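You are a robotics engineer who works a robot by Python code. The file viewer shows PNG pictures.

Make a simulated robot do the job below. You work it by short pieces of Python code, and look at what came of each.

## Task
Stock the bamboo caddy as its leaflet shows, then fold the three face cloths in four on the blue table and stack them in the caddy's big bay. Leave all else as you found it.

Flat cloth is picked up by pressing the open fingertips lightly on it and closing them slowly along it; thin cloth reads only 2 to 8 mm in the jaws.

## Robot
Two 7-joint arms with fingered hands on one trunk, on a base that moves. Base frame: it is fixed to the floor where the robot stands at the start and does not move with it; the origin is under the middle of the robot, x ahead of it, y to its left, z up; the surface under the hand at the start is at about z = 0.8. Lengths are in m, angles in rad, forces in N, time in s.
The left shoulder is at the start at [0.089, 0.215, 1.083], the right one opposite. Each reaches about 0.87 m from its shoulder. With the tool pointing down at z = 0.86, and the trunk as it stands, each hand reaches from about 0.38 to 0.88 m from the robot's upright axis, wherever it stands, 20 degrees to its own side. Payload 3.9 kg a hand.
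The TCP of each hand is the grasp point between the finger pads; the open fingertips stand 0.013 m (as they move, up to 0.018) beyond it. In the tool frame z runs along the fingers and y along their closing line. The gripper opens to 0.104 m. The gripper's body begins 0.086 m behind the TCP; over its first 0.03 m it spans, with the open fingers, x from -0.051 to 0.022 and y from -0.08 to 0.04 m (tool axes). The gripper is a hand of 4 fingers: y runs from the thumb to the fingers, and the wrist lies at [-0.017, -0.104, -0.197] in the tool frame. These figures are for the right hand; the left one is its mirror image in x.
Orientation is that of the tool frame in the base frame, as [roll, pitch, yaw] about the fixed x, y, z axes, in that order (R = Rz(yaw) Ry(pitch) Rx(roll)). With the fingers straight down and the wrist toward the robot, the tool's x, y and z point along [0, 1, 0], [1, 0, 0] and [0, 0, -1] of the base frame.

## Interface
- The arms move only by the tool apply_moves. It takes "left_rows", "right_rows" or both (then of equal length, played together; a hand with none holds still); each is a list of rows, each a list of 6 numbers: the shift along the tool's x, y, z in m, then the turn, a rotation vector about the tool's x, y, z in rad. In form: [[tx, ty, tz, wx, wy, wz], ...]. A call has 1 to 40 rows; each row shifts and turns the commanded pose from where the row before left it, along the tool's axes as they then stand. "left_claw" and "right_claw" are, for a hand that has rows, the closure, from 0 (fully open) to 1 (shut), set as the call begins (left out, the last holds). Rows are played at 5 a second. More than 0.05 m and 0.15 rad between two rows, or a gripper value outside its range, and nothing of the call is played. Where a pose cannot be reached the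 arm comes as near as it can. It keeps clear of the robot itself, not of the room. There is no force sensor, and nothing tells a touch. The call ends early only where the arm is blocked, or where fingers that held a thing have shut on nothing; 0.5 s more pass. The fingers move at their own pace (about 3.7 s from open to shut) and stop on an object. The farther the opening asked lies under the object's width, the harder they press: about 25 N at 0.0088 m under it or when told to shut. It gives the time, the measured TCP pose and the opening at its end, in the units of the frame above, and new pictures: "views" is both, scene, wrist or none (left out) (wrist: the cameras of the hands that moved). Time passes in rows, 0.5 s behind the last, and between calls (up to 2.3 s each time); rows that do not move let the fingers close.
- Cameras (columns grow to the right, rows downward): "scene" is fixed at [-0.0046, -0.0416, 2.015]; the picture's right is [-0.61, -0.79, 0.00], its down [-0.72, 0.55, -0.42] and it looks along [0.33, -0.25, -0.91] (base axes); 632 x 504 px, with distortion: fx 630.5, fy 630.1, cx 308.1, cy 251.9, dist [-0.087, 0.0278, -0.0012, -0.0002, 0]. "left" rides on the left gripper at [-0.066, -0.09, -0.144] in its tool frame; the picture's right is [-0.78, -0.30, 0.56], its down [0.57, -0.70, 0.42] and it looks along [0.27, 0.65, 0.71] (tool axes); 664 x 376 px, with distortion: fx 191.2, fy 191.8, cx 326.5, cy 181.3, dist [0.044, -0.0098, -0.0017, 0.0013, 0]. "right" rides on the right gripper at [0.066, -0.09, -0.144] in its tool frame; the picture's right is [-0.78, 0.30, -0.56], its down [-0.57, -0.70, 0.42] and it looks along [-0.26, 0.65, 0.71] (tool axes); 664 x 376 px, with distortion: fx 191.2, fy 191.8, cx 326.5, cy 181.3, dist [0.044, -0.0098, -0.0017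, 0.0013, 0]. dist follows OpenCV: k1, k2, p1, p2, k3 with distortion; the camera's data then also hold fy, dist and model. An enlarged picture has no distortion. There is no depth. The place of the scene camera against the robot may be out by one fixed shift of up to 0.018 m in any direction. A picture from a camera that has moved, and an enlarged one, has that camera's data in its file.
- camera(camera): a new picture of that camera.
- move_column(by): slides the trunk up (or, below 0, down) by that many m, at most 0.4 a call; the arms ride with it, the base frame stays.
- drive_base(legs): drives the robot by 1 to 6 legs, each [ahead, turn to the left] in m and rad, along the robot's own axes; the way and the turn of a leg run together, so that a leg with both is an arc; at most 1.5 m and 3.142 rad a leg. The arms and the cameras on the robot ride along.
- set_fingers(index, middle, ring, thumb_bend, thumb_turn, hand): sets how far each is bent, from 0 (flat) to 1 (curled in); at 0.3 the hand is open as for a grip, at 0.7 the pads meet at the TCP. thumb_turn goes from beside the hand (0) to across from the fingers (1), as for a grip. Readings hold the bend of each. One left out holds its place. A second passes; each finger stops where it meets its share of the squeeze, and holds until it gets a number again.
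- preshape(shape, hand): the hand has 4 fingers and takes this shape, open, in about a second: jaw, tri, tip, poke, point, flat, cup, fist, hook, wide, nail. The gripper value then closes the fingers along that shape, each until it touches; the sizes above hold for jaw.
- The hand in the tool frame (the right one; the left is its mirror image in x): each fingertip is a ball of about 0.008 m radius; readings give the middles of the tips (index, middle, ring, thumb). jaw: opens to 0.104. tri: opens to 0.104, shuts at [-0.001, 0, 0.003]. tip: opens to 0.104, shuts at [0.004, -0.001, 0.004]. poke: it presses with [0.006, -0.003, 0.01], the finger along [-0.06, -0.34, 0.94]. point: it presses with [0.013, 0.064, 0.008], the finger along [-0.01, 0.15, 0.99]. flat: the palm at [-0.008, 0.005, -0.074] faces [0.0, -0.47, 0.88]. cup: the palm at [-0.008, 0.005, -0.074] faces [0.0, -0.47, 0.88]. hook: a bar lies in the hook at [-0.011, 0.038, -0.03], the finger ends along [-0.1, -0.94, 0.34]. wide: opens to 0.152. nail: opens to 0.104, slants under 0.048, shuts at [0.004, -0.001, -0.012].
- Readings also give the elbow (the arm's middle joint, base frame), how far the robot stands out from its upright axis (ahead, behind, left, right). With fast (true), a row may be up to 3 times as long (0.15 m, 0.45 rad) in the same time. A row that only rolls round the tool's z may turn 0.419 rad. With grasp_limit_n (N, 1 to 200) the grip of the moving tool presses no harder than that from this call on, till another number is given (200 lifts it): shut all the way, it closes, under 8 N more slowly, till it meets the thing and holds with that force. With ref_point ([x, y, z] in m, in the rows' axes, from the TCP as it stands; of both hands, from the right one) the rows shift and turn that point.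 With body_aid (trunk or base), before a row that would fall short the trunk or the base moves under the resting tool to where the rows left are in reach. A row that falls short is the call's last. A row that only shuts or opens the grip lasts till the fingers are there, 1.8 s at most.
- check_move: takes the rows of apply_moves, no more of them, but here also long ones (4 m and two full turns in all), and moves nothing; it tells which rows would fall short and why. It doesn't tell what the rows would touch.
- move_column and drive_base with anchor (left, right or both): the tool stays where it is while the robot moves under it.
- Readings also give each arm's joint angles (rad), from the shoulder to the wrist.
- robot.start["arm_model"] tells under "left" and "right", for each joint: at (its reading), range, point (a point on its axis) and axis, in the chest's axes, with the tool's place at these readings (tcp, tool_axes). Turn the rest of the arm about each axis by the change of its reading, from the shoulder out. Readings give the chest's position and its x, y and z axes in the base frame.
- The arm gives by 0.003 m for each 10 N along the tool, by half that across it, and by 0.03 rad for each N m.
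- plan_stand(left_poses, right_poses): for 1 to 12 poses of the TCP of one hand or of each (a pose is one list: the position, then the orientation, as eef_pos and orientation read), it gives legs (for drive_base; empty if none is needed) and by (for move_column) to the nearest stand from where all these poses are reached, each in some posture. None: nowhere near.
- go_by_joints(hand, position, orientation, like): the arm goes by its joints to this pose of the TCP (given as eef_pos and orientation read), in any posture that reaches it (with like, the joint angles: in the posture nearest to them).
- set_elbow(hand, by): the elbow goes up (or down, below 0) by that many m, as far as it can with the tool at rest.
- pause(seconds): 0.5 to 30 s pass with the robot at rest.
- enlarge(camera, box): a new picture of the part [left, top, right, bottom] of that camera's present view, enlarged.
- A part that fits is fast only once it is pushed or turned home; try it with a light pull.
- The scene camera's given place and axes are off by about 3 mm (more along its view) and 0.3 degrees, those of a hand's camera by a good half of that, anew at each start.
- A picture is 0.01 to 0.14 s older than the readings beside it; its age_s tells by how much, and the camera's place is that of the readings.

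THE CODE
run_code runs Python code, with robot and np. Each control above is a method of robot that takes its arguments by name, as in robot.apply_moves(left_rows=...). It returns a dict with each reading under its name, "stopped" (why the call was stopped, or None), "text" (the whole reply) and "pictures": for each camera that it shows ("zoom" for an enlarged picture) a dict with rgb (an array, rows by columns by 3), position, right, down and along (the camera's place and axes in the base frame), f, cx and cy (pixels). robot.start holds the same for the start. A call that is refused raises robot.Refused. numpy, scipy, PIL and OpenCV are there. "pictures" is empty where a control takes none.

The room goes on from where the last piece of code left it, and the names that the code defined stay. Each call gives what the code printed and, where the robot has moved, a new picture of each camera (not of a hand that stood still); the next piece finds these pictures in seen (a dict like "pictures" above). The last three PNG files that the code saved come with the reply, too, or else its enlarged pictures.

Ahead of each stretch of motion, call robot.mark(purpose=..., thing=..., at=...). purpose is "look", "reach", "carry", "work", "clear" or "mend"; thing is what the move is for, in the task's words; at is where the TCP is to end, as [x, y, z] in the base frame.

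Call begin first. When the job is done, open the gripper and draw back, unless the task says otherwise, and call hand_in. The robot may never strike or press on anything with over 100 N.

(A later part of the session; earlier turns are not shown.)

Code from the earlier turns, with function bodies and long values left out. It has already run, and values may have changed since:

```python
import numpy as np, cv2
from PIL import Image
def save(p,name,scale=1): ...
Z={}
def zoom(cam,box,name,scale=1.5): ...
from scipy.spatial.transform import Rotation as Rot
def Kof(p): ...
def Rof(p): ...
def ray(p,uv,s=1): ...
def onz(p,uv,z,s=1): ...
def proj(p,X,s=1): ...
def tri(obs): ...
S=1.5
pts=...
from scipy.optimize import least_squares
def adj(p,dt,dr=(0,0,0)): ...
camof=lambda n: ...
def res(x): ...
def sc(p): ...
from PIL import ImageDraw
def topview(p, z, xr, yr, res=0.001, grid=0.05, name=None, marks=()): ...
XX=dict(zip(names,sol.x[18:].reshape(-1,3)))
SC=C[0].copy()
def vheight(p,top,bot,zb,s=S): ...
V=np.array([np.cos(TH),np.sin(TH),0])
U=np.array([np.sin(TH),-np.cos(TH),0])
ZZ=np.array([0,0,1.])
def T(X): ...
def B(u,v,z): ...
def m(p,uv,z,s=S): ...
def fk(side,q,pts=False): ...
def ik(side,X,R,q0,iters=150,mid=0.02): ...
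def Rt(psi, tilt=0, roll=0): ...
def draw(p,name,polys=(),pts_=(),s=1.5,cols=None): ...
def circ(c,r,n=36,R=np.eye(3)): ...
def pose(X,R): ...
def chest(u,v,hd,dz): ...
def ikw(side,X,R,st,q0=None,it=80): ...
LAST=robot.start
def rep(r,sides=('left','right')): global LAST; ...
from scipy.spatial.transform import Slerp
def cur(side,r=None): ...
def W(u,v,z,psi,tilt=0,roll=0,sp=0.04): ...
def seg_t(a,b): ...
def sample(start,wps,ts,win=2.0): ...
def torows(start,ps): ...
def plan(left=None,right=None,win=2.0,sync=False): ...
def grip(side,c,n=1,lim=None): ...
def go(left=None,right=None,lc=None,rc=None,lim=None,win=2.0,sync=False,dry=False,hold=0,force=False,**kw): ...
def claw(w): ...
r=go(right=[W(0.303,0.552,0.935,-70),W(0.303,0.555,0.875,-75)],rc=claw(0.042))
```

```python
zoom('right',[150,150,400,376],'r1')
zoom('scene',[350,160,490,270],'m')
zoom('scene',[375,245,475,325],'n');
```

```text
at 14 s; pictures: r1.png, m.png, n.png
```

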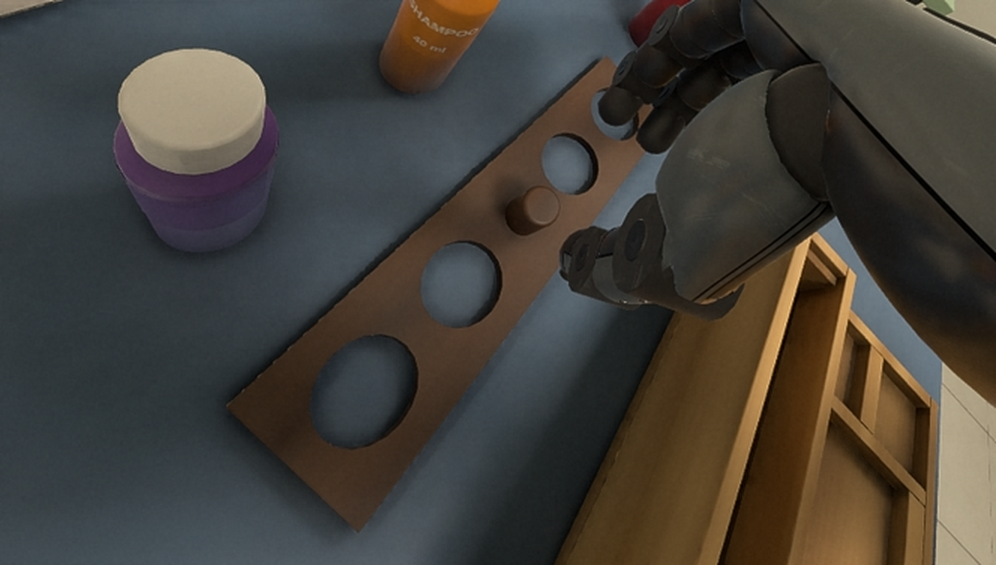

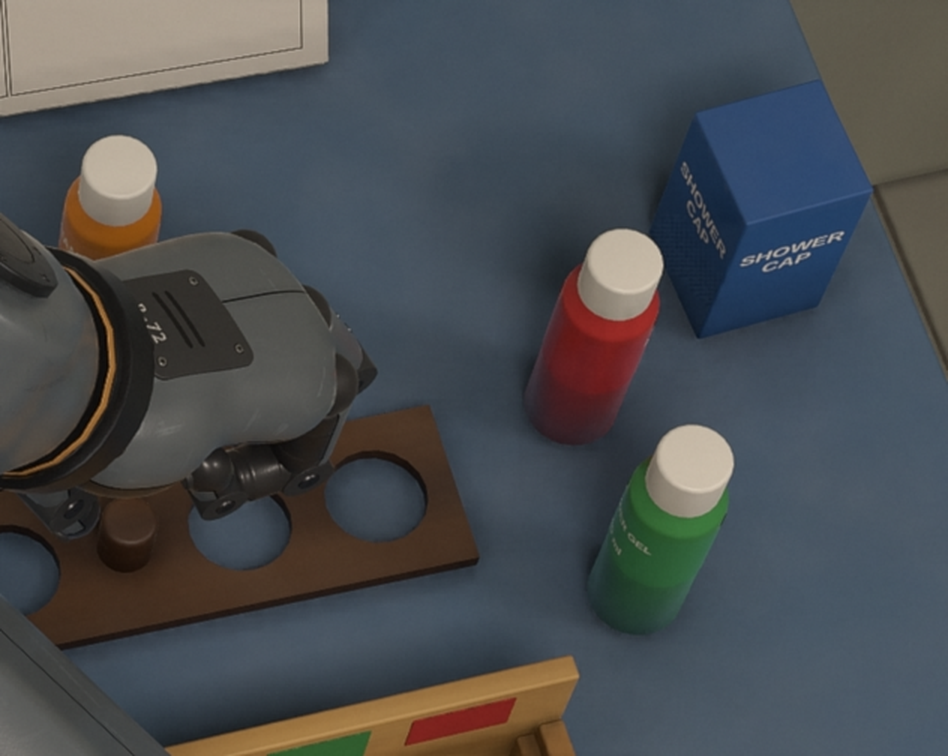

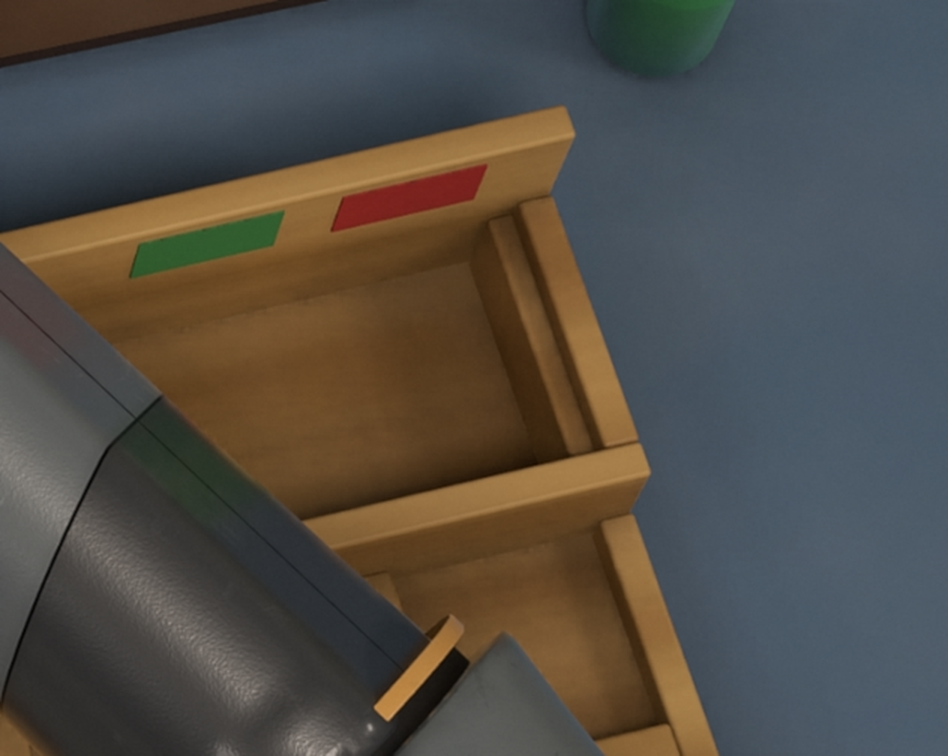

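```python
zoom('right',[210,80,400,200],'r2')
zoom('right',[290,225,480,376],'r3')
zoom('scene',[345,215,425,275],'o');
```

```text
at 14 s; pictures: r2.png, r3.png, o.png
```

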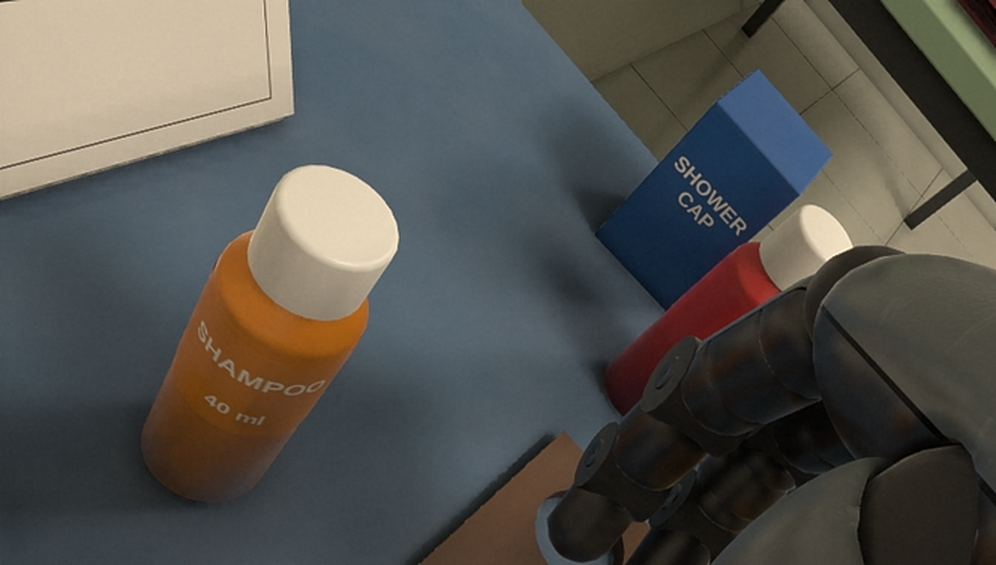

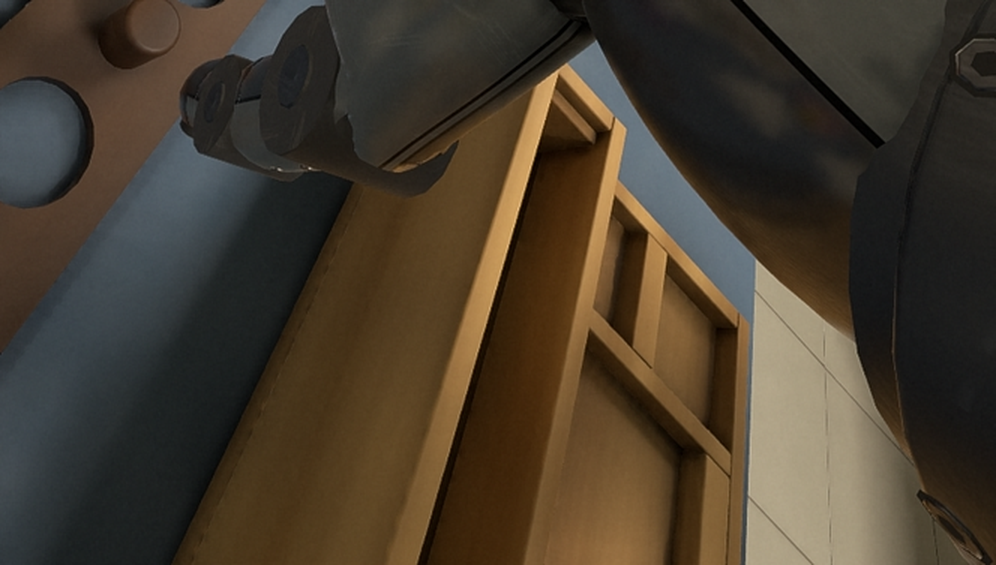

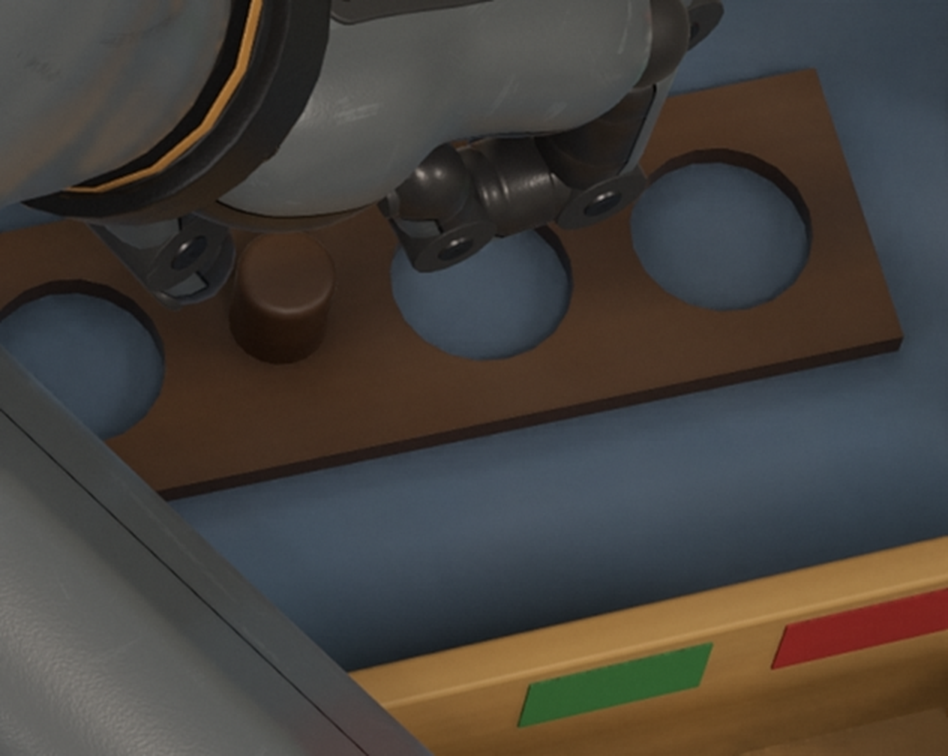

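```python
PID={'ra':'R0','rb':'R0','rc':'R0','la':'L0','r1':'R1','r2':'R1','r3':'R1'}
pts['r1']['r1']=(227,406); pts['r2']['r1']=(358,532); pts['pb']['r1']=(193,92)
pts['r5'].update({'r1':(541,205),'m':(131,521),'rc':(784,216),'o':(287,273)})
pts.update({'rRR':{'r1':(605,57),'r2':(564,431),'m':(430,406),'o':(816,69),'rc':(897,335)},'rFR':{'m':(479,558),'o':(902,336),'rc':(842,409)},
'ob':{'r2':(338,215),'m':(120,167)},'rb':{'r2':(828,234),'m':(624,262),'rb':(661,434)},'gb':{'m':(694,459),'d':(733,365),'rb':(605,557)},
'bRL':{'m':(697,114),'r2':(717,103)},'bRR':{'m':(820,82),'r2':(757,69)},'bFR':{'m':(873,189),'r2':(831,155)},'bFL':{'m':(746,224),'r2':(801,193)},
'leafR':{'m':(328,63),'r2':(294,114)},
'midR1':{'n':(641,442),'r3':(615,117)},'midR2':{'n':(651,472),'r3':(627,128)},
'yRR':{'i':(746,357),'r3':(667,254)},'blFR':{'i':(731,308),'r3':(649,233)},'yFR':{'i':(811,540),'r3':(737,328)},'yFL':{'i':(621,588),'r3':(730,450)},'yRL':{'i':(560,401),'r3':(652,368)},'blFL':{'i':(543,351),'r3':(631,346)},'jFR':{'i':(570,540),'r3':(704,452)},
})
def bundle():
    global SC,XX,CC
    names=list(pts); ids=['S']+sorted(set(PID.values()))
    obs=[(j,ids.index(PID.get(n,'S')),*ray(Z[n],uv,S)) for j,k in enumerate(names) for n,uv in pts[k].items()]
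    J=np.array([o[0] for o in obs]);I=np.array([o[1] for o in obs]);O=np.array([o[2] for o in obs]);D=np.array([o[3] for o in obs])
    X0=np.array([tri([(Z[n],uv,S) for n,uv in pts[k].items()])[0] for k in names]); nc=len(ids)
    def res(x):
        c=x[:6*nc].reshape(nc,6); X=x[6*nc:].reshape(-1,3)
        r=np.cross(Rot.from_rotvec(c[I,3:]).apply(D),X[J]-O-c[I,:3])/0.0005
        return np.r_[r.ravel(),c[0,:3]/0.01,c[0,3:]/0.004,c[1:,:3].ravel()/0.0025,c[1:,3:].ravel()/0.005]
    sol=least_squares(res,np.r_[np.zeros(6*nc),X0.ravel()],loss='soft_l1')
    CC=dict(zip(ids,sol.x[:6*nc].reshape(nc,6))); SC=CC['S']; XX=dict(zip(names,sol.x[6*nc:].reshape(-1,3)))
    e=np.linalg.norm(res(sol.x)[:3*len(obs)].reshape(-1,3),axis=1)*0.5
    for k in ids: print(k,T(CC[k][:3]),T(CC[k][3:]))
    for j,k in enumerate(names): print(k,T(XX[k]),np.round(e[J==j],1))
bundle()
```

```text
S [ 0.0119  0.0141 -0.0101] [-0.0017  0.0065 -0.0003]
L0 [-0.0016  0.001  -0.0006] [0.0023 0.0005 0.0039]
R0 [-0.0005  0.0003  0.0021] [ 0.0022 -0.0029  0.001 ]
R1 [ 0.0024 -0.0035 -0.0006] [-0.0007 -0.0029 -0.0032]
ybox1 [-0.0625  0.6753  0.8797] [0.1 0.7 0.8]
ybox2 [-0.0231  0.6594  0.8802] [0.1 0.7 0.6]
ybox3 [-0.039   0.6204  0.8797] [0.2 3.8 0.9]
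ybox4 [-0.0781  0.636   0.88  ] [0.1 0.7 0.5]
ybox3b [-0.0397  0.6209  0.806 ] [0.5 0.7 0.2]
wc [-0.0809  0.555   0.8111] [0.3 0.2 0.1]
leaf [0.0027 0.7342 0.8114] [0.2 0.2 0.1]
pinkc [-0.1418  0.6233  0.8097] [0.1 0.2 0.1]
lidk [-0.1022  0.887   0.8389] [0.9 0.2 0.5]
r1 [0.1957 0.586  0.8107] [0.2 0.4 1.1 0.2]
r2 [0.1947 0.531  0.809 ] [0.5 1.  0.7 0.2 0.1]
r3 [0.221  0.5584 0.8099] [0.5 0.5]
r4 [0.2646 0.5556 0.8145] [0.5 0.5]
r5 [0.3028 0.5574 0.8282] [0.4 0.7 0.2 0.5 1.7 0.1]
pb [0.2287 0.6411 0.8938] [0.6 0.7 0.3]
div1 [0.1739 0.4546 0.8748] [0.2 0.2]
div2 [0.1813 0.4552 0.8738] [0.3 0.3]
mid1 [0.1845 0.3967 0.8488] [0.8 0.7]
mid2 [0.1841 0.3895 0.848 ] [0.7 0.6]
low1 [0.2615 0.3881 0.8253] [0.9 1.1]
low2 [0.2684 0.3877 0.8265] [0.4 0.4]
low3 [0.2688 0.3758 0.822 ] [0.2 0.2]
pl1 [0.2374 0.4565 0.868 ] [0.1 0.1]
pl2 [0.2688 0.4558 0.8699] [0.1 0.1]
pl3 [0.2692 0.4556 0.8518] [0.5 0.5]
pl4 [0.237  0.4556 0.853 ] [0.4 0.5]
gl1 [0.3118 0.4561 0.8706] [0.5 0.5]
gl2 [0.3439 0.4562 0.8695] [0.1 0.1]
gl3 [0.3455 0.4562 0.8508] [0.5 0.5]
gl4 [0.3131 0.4566 0.8496] [0.2 0.2]
rRR [0.4112 0.5832 0.8084] [1.3 0.3 0.3 0.2 1.3]
rFR [0.4105 0.5287 0.8072] [0.2 0.1 0.1]
ob [0.3181 0.6421 0.8971] [0. 0.]
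rb [0.456  0.5741 0.8974] [0.8 0.3 2.1]
gb [0.4577 0.5106 0.8879] [0.4 0.9 0.5]
bRL [0.5025 0.6295 0.8761] [0.1 0.1]
bRR [0.5437 0.6319 0.8763] [0.3 0.3]
bFR [0.5463 0.5909 0.876 ] [0.3 0.3]
bFL [0.5038 0.588  0.8775] [0. 0.]
leafR [0.4174 0.7139 0.8083] [0.2 0.2]
midR1 [0.4077 0.398  0.8427] [0.3 0.3]
midR2 [0.4079 0.3912 0.843 ] [0.1 0.1]
yRR [0.4001 0.3312 0.8207] [0.1 0.1]
blFR [0.4005 0.3434 0.8209] [0.2 0.2]
yFR [0.4005 0.2855 0.8212] [0.1 0.1]
yFL [0.3546 0.2853 0.8209] [0.5 0.4]
yRL [0.3545 0.3314 0.8207] [0.1 0.1]
blFL [0.3542 0.3439 0.821 ] [0. 0.]
jFR [0.3462 0.2988 0.8204] [0. 0.]
at 14 s; pictures: none, as the robot has not moved
```

```python
def told(Xw,p,c):
    o=np.array(p['position']); return Rot.from_rotvec(c[3:]).inv().apply(Xw-o-c[:3])+o
def tips(side,r=None):
    r=r or LAST; X,R=cur(side,r); return X+np.array(r[side+'_fingertips'])@R.T
def ball(p,X,rad):
    d=X-np.array(p['position']); d/=np.linalg.norm(d); a=np.cross(d,[0.3,0.5,0.8]); a/=np.linalg.norm(a)
    return circ(X,rad,R=np.stack([a,np.cross(d,a),d],1))
print(T(told(XX['r5'],Z['r1'],CC['R1'])))
p=zoom('right',[280,150,370,280],'t')
draw(p,'t.png',[ball(p,X,0.008) for X in tips('right')],s=2)
p=sc(Z['o']); draw(p,'t2.png',[ball(p,X,0.008) for X in tips('right')])
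```

```text
[0.3    0.5614 0.8285]
at 14 s; pictures: t.png, t2.png
```

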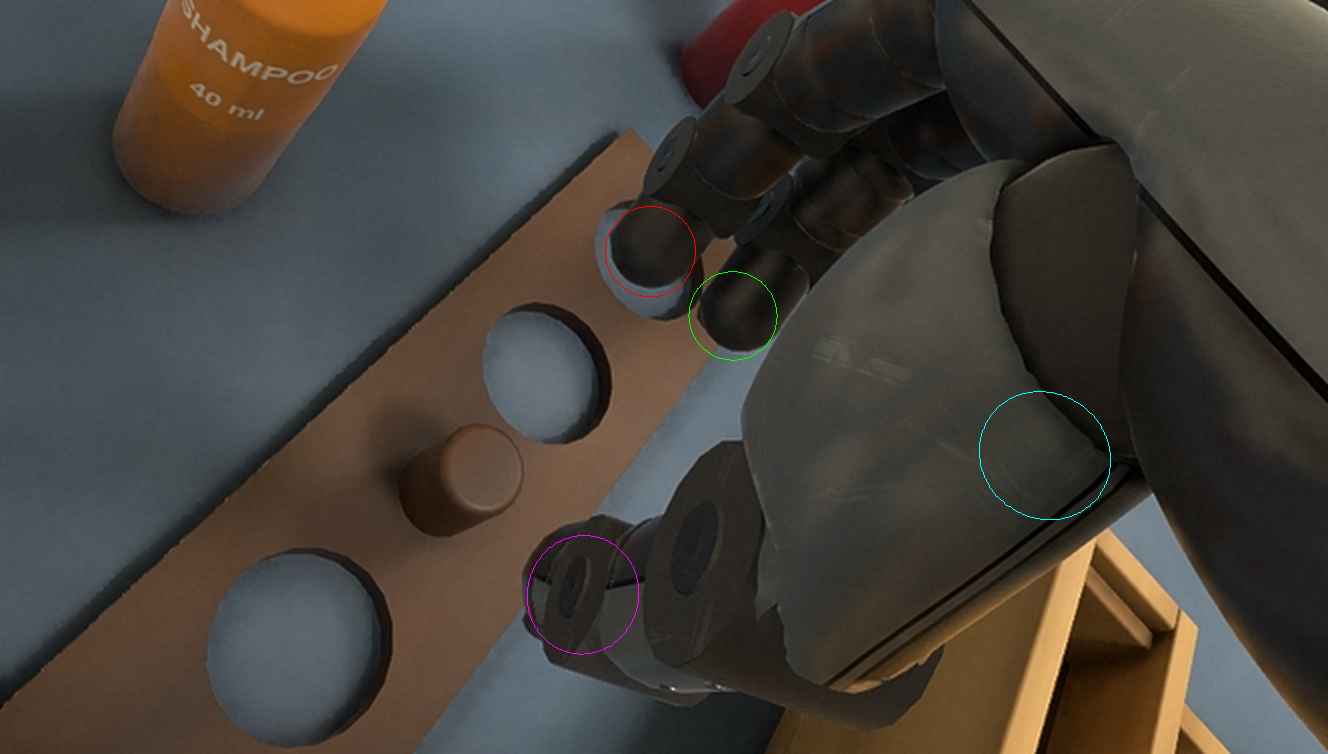

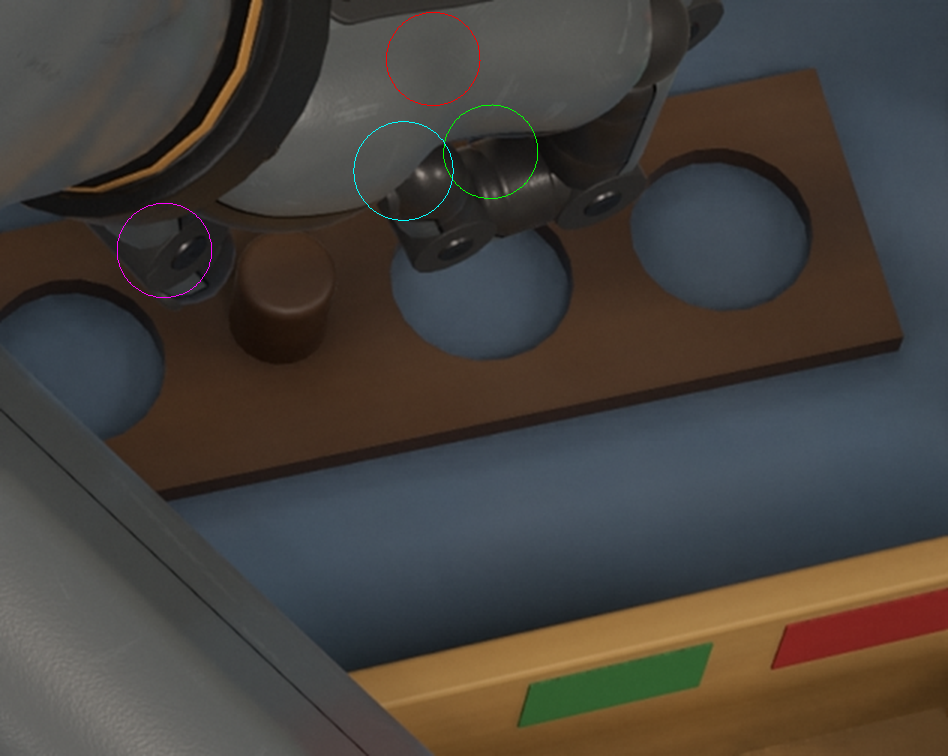

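```python
R=Rt(-75); K=B(0.300,0.5614,0.8245)-R@np.array([-0.001,0.001,0])
go(right=[(K+[0,0,0.02],R,0.025),(K,R,0.012)])
r=grip('right',claw(0.006))
zoom('right',[200,150,400,376],'r4');
```

```text
5 rows t 15.4 stopped None base [-0.0025, 0.0018, -0.715] chest z 1.2055
right uvz [0.2986 0.5627 0.8235] psi -75.2 zaxis [ 0.0003  0.0052 -1.    ] w 0.041 q [ 0.68  0.24 -0.8   1.31  0.02 -1.76  1.78] elbow [0.32 0.19 1.  ]
t 16.7 stopped None base [-0.0025, 0.0018, -0.715] chest z 1.2055
right uvz [0.2987 0.5629 0.8238] psi -75.2 zaxis [ 0.0003  0.0052 -1.    ] w 0.0114 q [ 0.68  0.24 -0.8   1.31  0.02 -1.76  1.78] elbow [0.32 0.19 1.  ]
 tips [[0.0083, 0.0101, 0.0039], [-0.0109, 0.0137, 0.0045], [-0.03, -0.0067, -0.059], [0.0, -0.012, 0.002]] [0.69, 0.66, 0.99, 0.65, 1.0]
at 17 s; pictures: scene, right, r4.png
```

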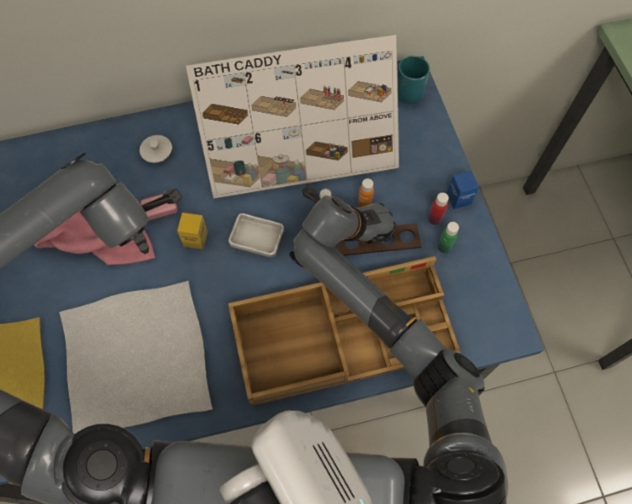

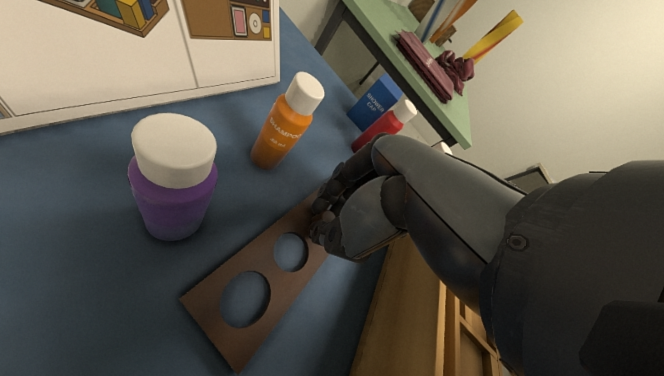

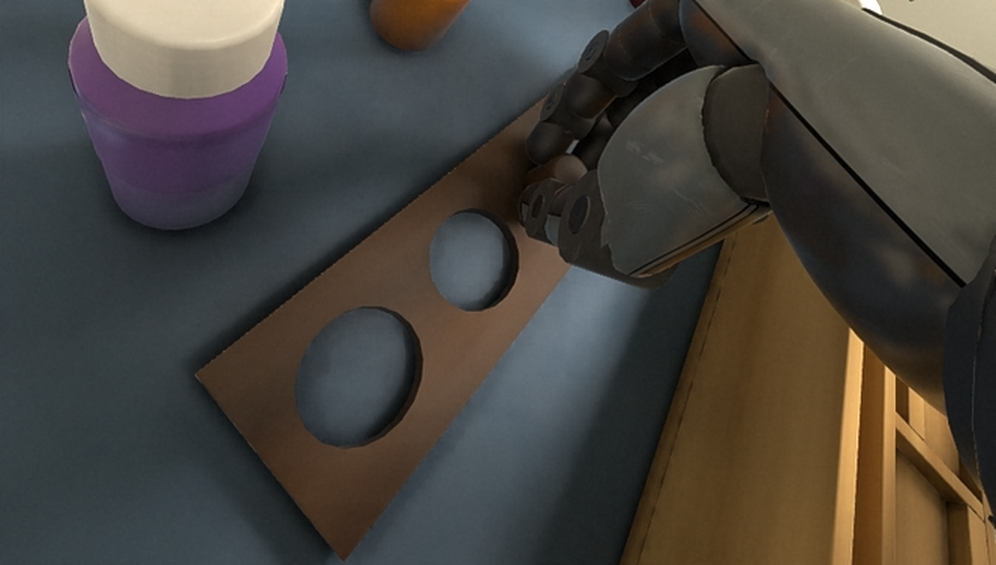

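```python
from scipy.ndimage import map_coordinates, gaussian_filter
RT=np.stack([U,V,ZZ],1)   # table axes -> base
def Pose(u,v,z,yaw=0): return B(u,v,z),RT@Rot.from_euler('z',yaw,degrees=True).as_matrix()
def seg(a,b,n=None):
    a=np.array(a,float);b=np.array(b,float); n=n or max(4,int(np.linalg.norm(b-a)/0.002)); return np.linspace(a,b,n)
def arc(c,r,a0=0,a1=360,n=30): a=np.radians(np.linspace(a0,a1,n)); return np.array(c,float)+r*np.stack([np.cos(a),np.sin(a),0*a],1)
def efit(views,pose0,dof=(0,1,2,3,4,5),rng=(14,8,4,3),prior=(0.005,0.08),name=None,s=1.5,minG=3,verbose=True):
    # views: list of (pic, polylines or function(X,R,pic)->polylines in the object's frame)
    X,R=pose0[0].copy(),pose0[1].copy(); X0,R0=X.copy(),R.copy()
    ims=[gaussian_filter(p['rgb'].astype(float),(0.8,0.8,0)) for p,_ in views]
    dof=list(dof)
    def mv(x):
        d=np.zeros(6); d[dof]=x; return X+RT@d[:3],Rot.from_rotvec(RT@d[3:]).as_matrix()@R
    for rg in rng:
        data=[]
        for (p,pl),im in zip(views,ims):
            pl=pl(X,R,p) if callable(pl) else pl
            Ms=[];Ns=[];Ts=[]
            for L in pl:
                u=proj(p,X+L@R.T); t=np.gradient(u,axis=0); t/=np.linalg.norm(t,axis=1)[:,None]+1e-9; n=np.stack([-t[:,1],t[:,0]],1)
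                o=np.arange(-rg,rg+0.01,0.25); q=u[:,None]+o[None,:,None]*n[:,None]
                samp=lambda q:np.stack([map_coordinates(im[...,c],[q[...,1],q[...,0]],order=1,mode='nearest') for c in range(3)],-1)
                G=np.linalg.norm(sum(samp(q+0.75*n[:,None]+k*t[:,None])-samp(q-0.75*n[:,None]+k*t[:,None]) for k in(-1.5,0,1.5))/3,axis=-1)
                j=(G*np.exp(-0.5*(o/rg)**2)).argmax(1); g=G[np.arange(len(j)),j]
                ok=(g>minG)&(j>0)&(j<len(o)-1)&(u[:,0]>3)&(u[:,1]>3)&(u[:,0]<im.shape[1]-4)&(u[:,1]<im.shape[0]-4)
                Ms.append(L[ok]);Ns.append(n[ok]);Ts.append(q[np.arange(len(j)),j][ok])
            data.append((p,np.concatenate(Ms),np.concatenate(Ns),np.concatenate(Ts)))
        def res(x):
            Xn,Rn=mv(x)
            return np.concatenate([((proj(p,Xn+M@Rn.T)-Tg)*N).sum(1) for p,M,N,Tg in data]+[(Xn-X0)/prior[0],Rot.from_matrix(Rn@R0.T).as_rotvec()/prior[1]])
        so=least_squares(res,np.zeros(len(dof)),loss='cauchy',f_scale=max(0.7,rg/5),x_scale=[0.001 if d<3 else 0.01 for d in dof])
        e=res(so.x)[:-6]; X,R=mv(so.x)
    ang=Rot.from_matrix(RT.T@R).as_euler('xyz',degrees=True)
    if verbose: print('fit',T(X),'rot(u,v,z) deg',np.round(ang,2),'n',len(e),'inl %.2f med %.2f'%((abs(e)<1).mean(),np.median(abs(e))))
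    if name:
        out=[]
        for (p,pl),dd in zip(views,data):
            pl=pl(X,R,p) if callable(pl) else pl
            im=Image.fromarray(p['rgb']); im=im.resize((int(im.width*s),int(im.height*s)),Image.LANCZOS); D=ImageDraw.Draw(im)
            for L in pl:
                for u in proj(p,X+L@R.T,s): D.ellipse([u[0]-1,u[1]-1,u[0]+1,u[1]+1],fill=(0,255,0))
            out.append(im)
        I=Image.new('RGB',(sum(o.width for o in out),max(o.height for o in out))); x=0
        for o in out: I.paste(o,(x,0)); x+=o.width
        I.save(name)
    return X,R
RL,RW=0.1075,0.0275
rack_w=[seg((-RL,-RW,0),(-RL,RW,0)),seg((-RL,RW,0),(0,RW,0)),seg((-RL,-RW,0),(-0.035,-RW,0)),arc((-0.0815,0,0),0.0163),arc((-0.037,0,0),0.0163)]
rack_s=[seg((RL,-RW,0),(RL,RW,0)),seg((RL,RW,0),(0.065,RW,0)),seg((RL,-RW,0),(-0.03,-RW,0)),arc((0.0815,0,0),0.0163)]
R1=adj(Z['r1'],CC['R1'][:3],CC['R1'][3:])
efit([(R1,rack_w),(sc(Z['o']),rack_s)],Pose(0.303,0.5572,0.809,-0.7),name='a.png',rng=(8,4,3),s=1.2)
zoom('scene',[345,215,425,275],'o2')
efit([(sc(Z['o2']),rack_s)],Pose(0.303,0.5572,0.809,3),dof=(0,1,5),name='b.png',rng=(25,12,4,3))
RK=efit([(Z['r4'],rack_w)],Pose(0.299,0.562,0.809,3),name='c.png',rng=(25,12,4,3))
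```

```text
fit [0.3024 0.5567 0.8105] rot(u,v,z) deg [ 0.33 -0.55 -1.19] n 318 inl 0.87 med 0.27
fit [0.3037 0.556  0.809 ] rot(u,v,z) deg [0.   0.   1.96] n 38 inl 0.42 med 1.06
fit [0.3001 0.5612 0.8094] rot(u,v,z) deg [-1.7   1.42 -6.78] n 172 inl 1.00 med 0.20
at 17 s; pictures: o2.png, b.png, c.png
```

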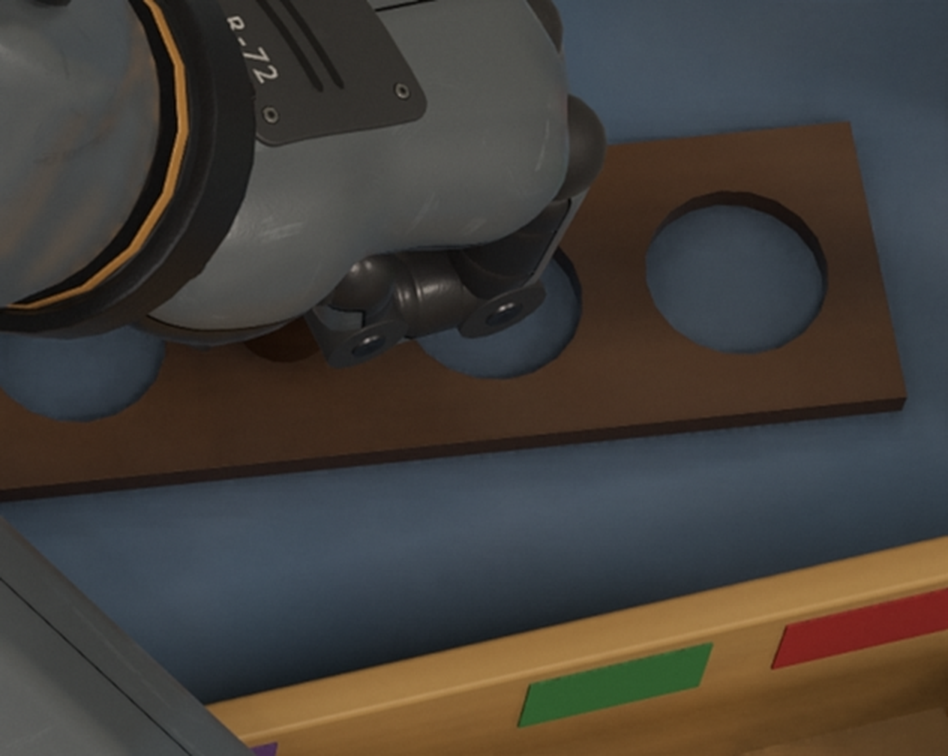

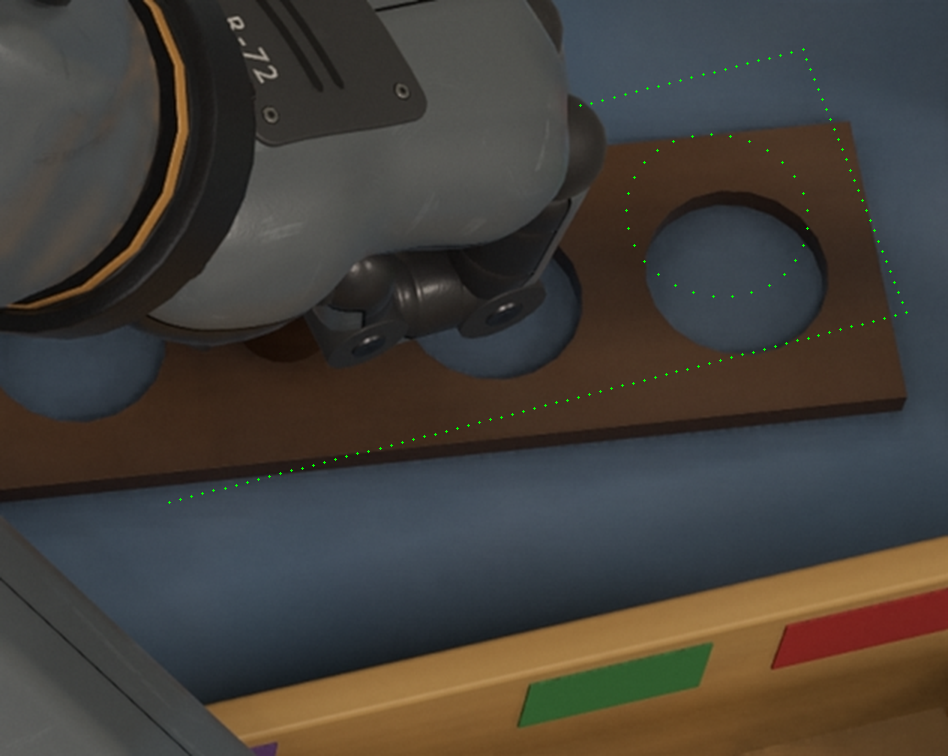

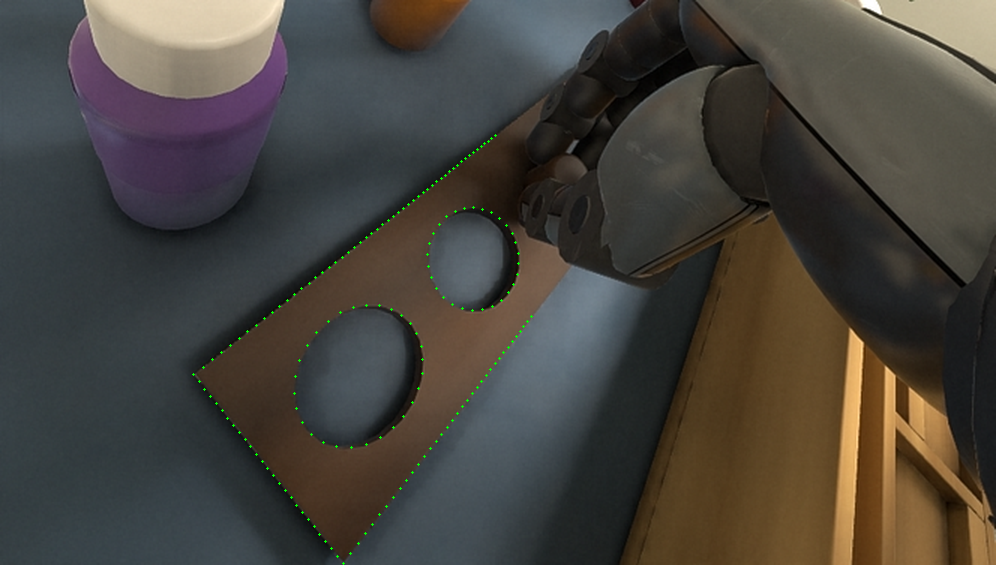

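```python
def tool_for(side,obj,tgt,sp=0.04,r=None):
    X,R=cur(side,r); D=tgt[1]@obj[1].T
    return (tgt[0]+D@(X-obj[0]),D@R,sp)
efit([(sc(Z['o2']),rack_s)],Pose(0.303,0.5572,0.809,-6.5),dof=(0,1,5),rng=(12,4,3))
RK=(RK[0],Pose(0,0,0,-6.7)[1])
robot.mark(purpose='carry',thing='bottle rack',at=list(B(0.288,0.433,0.858)))
w=[tool_for('right',RK,Pose(0.300,0.558,0.885,-4),0.03),tool_for('right',RK,Pose(0.289,0.45,0.893,0),0.035),tool_for('right',RK,Pose(0.289,0.430,0.882,0),0.02)]
go(right=w)
zoom('right',[130,130,430,376],'r5')
zoom('scene',[340,240,460,335],'p');
```

```text
fit [0.3039 0.5554 0.809 ] rot(u,v,z) deg [ 0.   0.  -5.8] n 133 inl 0.59 med 0.67
9 rows t 19.0 stopped None base [-0.0025, 0.0017, -0.715] chest z 1.2054
right uvz [0.2869 0.4313 0.8973] psi -68.3 zaxis [-0.0019  0.0036 -1.    ] w 0.0116 q [ 0.26  0.2  -0.63  1.96 -0.37 -2.01  1.4 ] elbow [0.3  0.09 0.94]
at 19 s; pictures: scene, right, r5.png, p.png
```

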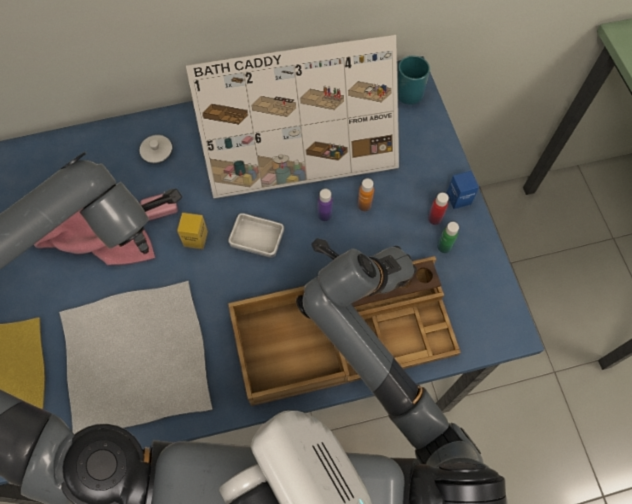

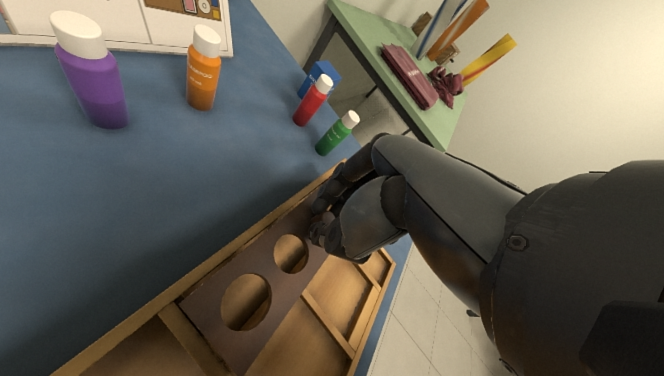

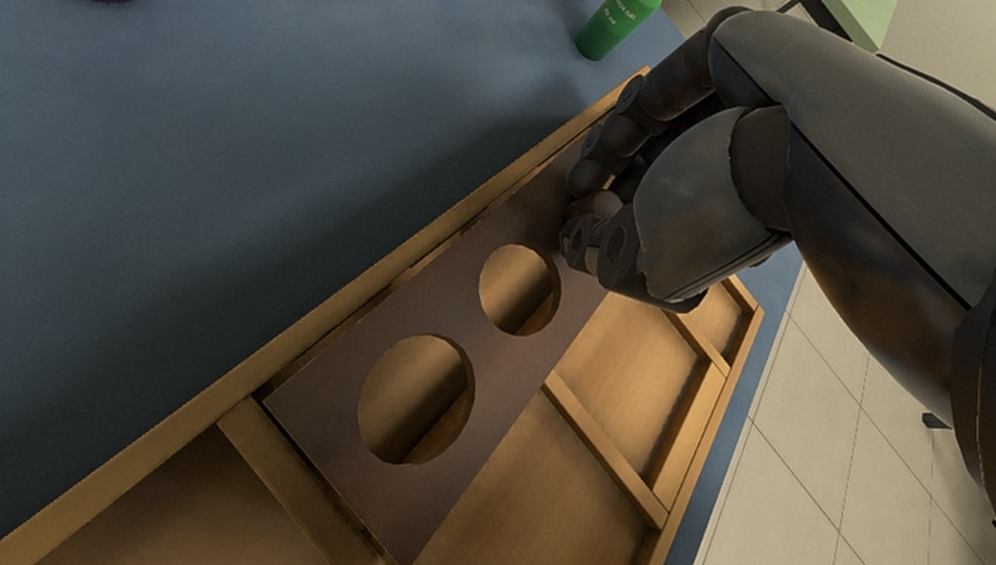

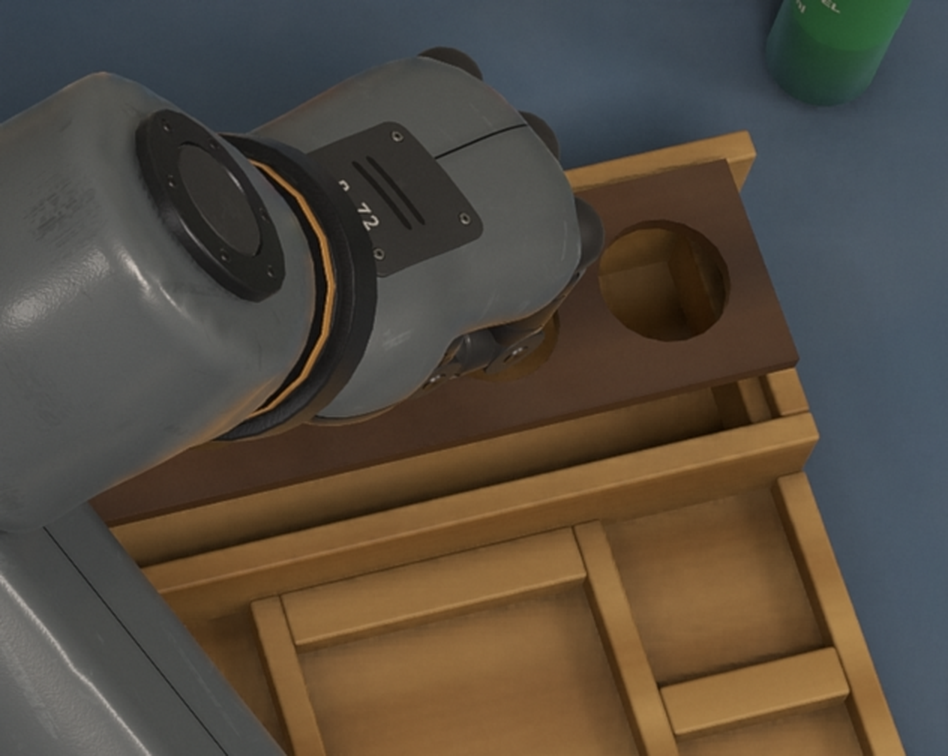

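```python
PID['r5']='R2'
pts['div1']['r5']=(218,421); pts['div2']['r5']=(250,395)
pts.update({'rearR':{'r5':(646,66),'n':(565,106),'m':(573,656)},'dFR':{'i':(235,682),'r5':(645,526)},'jFL':{'i':(253,616),'r5':(651,489)},'oFR':{'i':(854,567),'r5':(765,312),'r3':(749,323)}})
import io,contextlib
with contextlib.redirect_stdout(io.StringIO()) as f: bundle()
print('\n'.join(l for l in f.getvalue().split('\n') if l.split(' ')[0] in ('S','R0','R1','R2','L0','div1','div2','rearR','dFR','jFL','oFR','mid1','midR1','midR2','yFR','r1','rRR')))
n_=sc(Z['n']); i_=sc(Z['i']); c=sc(Z['c']); h=sc(Z['h'])
for z in (0.865,0.868,0.871): print(z,m(n_,(575,134),z),m(c,(34,294),z),m(c,(107,657),z),m(c,(488,560),z))
for z in (0.84,0.843,0.846): print(z,m(n_,(651,472),z),m(n_,(552,197),z),m(n_,(519,204),z),m(n_,(604,447),z))
for z in (0.834,0.837,0.84): print(z,m(n_,(488,220),z),m(n_,(512,215),z))
print(m(n_,(633,514),0.821),m(i_,(854,567),0.821),m(c,(487,577),0.821),m(c,(118,677),0.805),m(n_,(468,262),0.811))
```

```text
S [ 0.0112  0.0156 -0.0111] [-0.0017  0.0066 -0.0004]
L0 [-0.002   0.0019 -0.0006] [0.0026 0.0008 0.0039]
R0 [-0.0012  0.0013  0.0019] [ 0.0026 -0.0024  0.0012]
R1 [ 0.0016 -0.0026 -0.0005] [-0.0009 -0.0028 -0.0033]
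R2 [ 0.0015 -0.0018  0.    ] [-0.     -0.0004 -0.    ]
r1 [0.1949 0.5869 0.811 ] [0.2 0.4 1.1 0.2]
div1 [0.1731 0.4558 0.8747] [0.2 0.3 0.1]
div2 [0.1806 0.4562 0.874 ] [0.2 0.3 0.1]
mid1 [0.1837 0.3978 0.8489] [0.8 0.7]
rRR [0.4102 0.5841 0.8087] [1.3 0.3 0.3 0.2 1.3]
midR1 [0.4067 0.3991 0.843 ] [0.3 0.3]
midR2 [0.4068 0.3923 0.8433] [0.1 0.1]
yFR [0.3994 0.2868 0.8216] [0.1 0.1]
rearR [0.407  0.4655 0.8715] [0.2 0.2 0.2]
dFR [0.2601 0.2874 0.8126] [1.7 0.7]
jFL [0.2686 0.2999 0.8221] [0.2 0.2]
oFR [0.4073 0.2786 0.8213] [0.4 0.4 0.1]
0.865 [0.4089 0.4614 0.865 ] [-0.0077  0.467   0.865 ] [-0.0074  0.2775  0.865 ] [0.1819 0.2799 0.865 ]
0.868 [0.408  0.4603 0.868 ] [-0.0076  0.4659  0.868 ] [-0.0072  0.2768  0.868 ] [0.1816 0.2792 0.868 ]
0.871 [0.407  0.4592 0.871 ] [-0.0074  0.4647  0.871 ] [-0.0071  0.2762  0.871 ] [0.1813 0.2786 0.871 ]
0.84 [0.4077 0.3933 0.84  ] [0.4073 0.4581 0.84  ] [0.4    0.4582 0.84  ] [0.3999 0.401  0.84  ]
0.843 [0.4068 0.3924 0.843 ] [0.4064 0.457  0.843 ] [0.3991 0.4571 0.843 ] [0.399 0.4   0.843]
0.846 [0.4059 0.3914 0.846 ] [0.4055 0.4558 0.846 ] [0.3982 0.456  0.846 ] [0.3981 0.399  0.846 ]
0.834 [0.3941 0.4584 0.834 ] [0.3995 0.4583 0.834 ]
0.837 [0.3932 0.4573 0.837 ] [0.3986 0.4572 0.837 ]
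0.84 [0.3924 0.4562 0.84  ] [0.3977 0.4561 0.84  ]
[0.4068 0.3911 0.821 ] [0.407  0.2784 0.821 ] [0.1843 0.2814 0.821 ] [-0.007   0.2795  0.805 ] [0.3935 0.4584 0.811 ]
at 19 s; pictures: none, as the robot has not moved
```

```python
i_=sc(Z['i'])
print('jar cell',[m(i_,uv,0.8215) for uv in [(158,305),(466,233),(570,540),(253,616)]])
print('blue cell',[m(i_,uv,0.8215) for uv in [(483,174),(668,128),(731,308),(543,351)]])
print('yel cell',[m(i_,uv,0.8215) for uv in [(560,401),(746,357),(811,540),(621,588)]])
print('dish cell',[m(i_,uv,0.8215) for uv in [(110,260),(235,682)]])
print('big',[m(c,uv,0.871) for uv in [(53,305),(384,228),(468,549),(122,633)]])
R2=adj(Z['r5'],CC['R2'][:3],CC['R2'][3:])
rack_s2=[seg((RL,-RW,0),(RL,RW,0)),seg((RL,RW,0),(0.07,RW,0)),seg((RL,-RW,0),(-0.06,-RW,0)),arc((0.0815,0,0),0.0163)]
efit([(R2,rack_w)],Pose(0.2905,0.428,0.882,0),rng=(10,5,3))
efit([(sc(Z['p']),rack_s2)],Pose(0.2905,0.428,0.882,0),dof=(0,1,5),rng=(12,6,3))
RK=efit([(R2,rack_w),(sc(Z['p']),rack_s2)],Pose(0.2905,0.428,0.882,0),rng=(10,5,3),name='a.png',s=1.3)
```

```text
jar cell [array([0.2682, 0.3773, 0.8215]), array([0.3443, 0.3772, 0.8215]), array([0.3451, 0.2999, 0.8215]), array([0.2685, 0.2999, 0.8215])]
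blue cell [array([0.3528, 0.3905, 0.8215]), array([0.3994, 0.3912, 0.8215]), array([0.3995, 0.3446, 0.8215]), array([0.3531, 0.345 , 0.8215])]
yel cell [array([0.3532, 0.3324, 0.8215]), array([0.399 , 0.3323, 0.8215]), array([0.3993, 0.2867, 0.8215]), array([0.353 , 0.2862, 0.8215])]
dish cell [array([0.2602, 0.3907, 0.8215]), array([0.2601, 0.2861, 0.8215])]
big [array([0.0009, 0.4566, 0.871 ]), array([0.1742, 0.4576, 0.871 ]), array([0.1732, 0.286 , 0.871 ]), array([0.0021, 0.2857, 0.871 ])]
fit [0.2877 0.4274 0.8831] rot(u,v,z) deg [-0.79  8.44 -1.26] n 150 inl 0.67 med 0.57
fit [0.2889 0.426  0.882 ] rot(u,v,z) deg [0.  0.  0.2] n 131 inl 0.89 med 0.12
fit [0.2894 0.426  0.8824] rot(u,v,z) deg [0.76 1.21 0.56] n 299 inl 0.68 med 0.38
at 19 s; pictures: a.png
```

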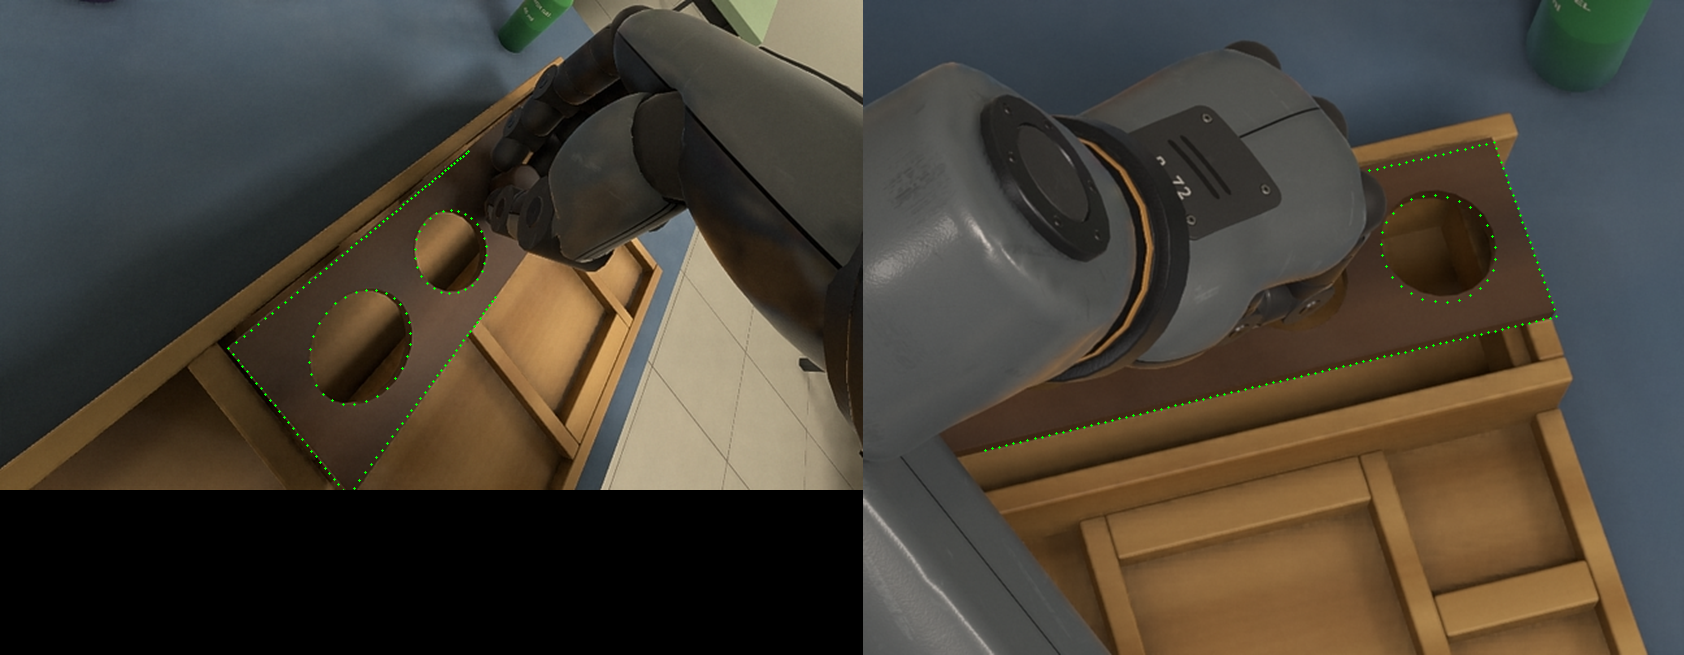

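```python
RK=(B(0.2892,0.4262,0.8824),RT@Rot.from_euler('xyz',[0,0.8,0.3],degrees=True).as_matrix())
go(right=[tool_for('right',RK,Pose(0.2903,0.4287,0.877,0),0.012),tool_for('right',RK,Pose(0.2903,0.4287,0.848,0),0.012)])
zoom('right',[130,130,430,376],'r6')
zoom('scene',[370,245,460,315],'p2')
efit([(sc(Z['p2']),rack_s2)],Pose(0.2905,0.428,0.848,0),dof=(0,1,5),rng=(8,6,3))
```

```text
5 rows t 20.4 stopped None base [-0.0025, 0.0018, -0.715] chest z 1.2054
right uvz [0.2884 0.4337 0.8626] psi -68.9 zaxis [ 0.0145  0.0002 -0.9999] w 0.0116 q [ 0.22  0.21 -0.66  1.89 -0.39 -1.93  1.45] elbow [0.3  0.08 0.93]
fit [0.2914 0.4298 0.848 ] rot(u,v,z) deg [0.   0.   0.14] n 143 inl 0.93 med 0.22
at 20 s; pictures: scene, right, r6.png, p2.png
```

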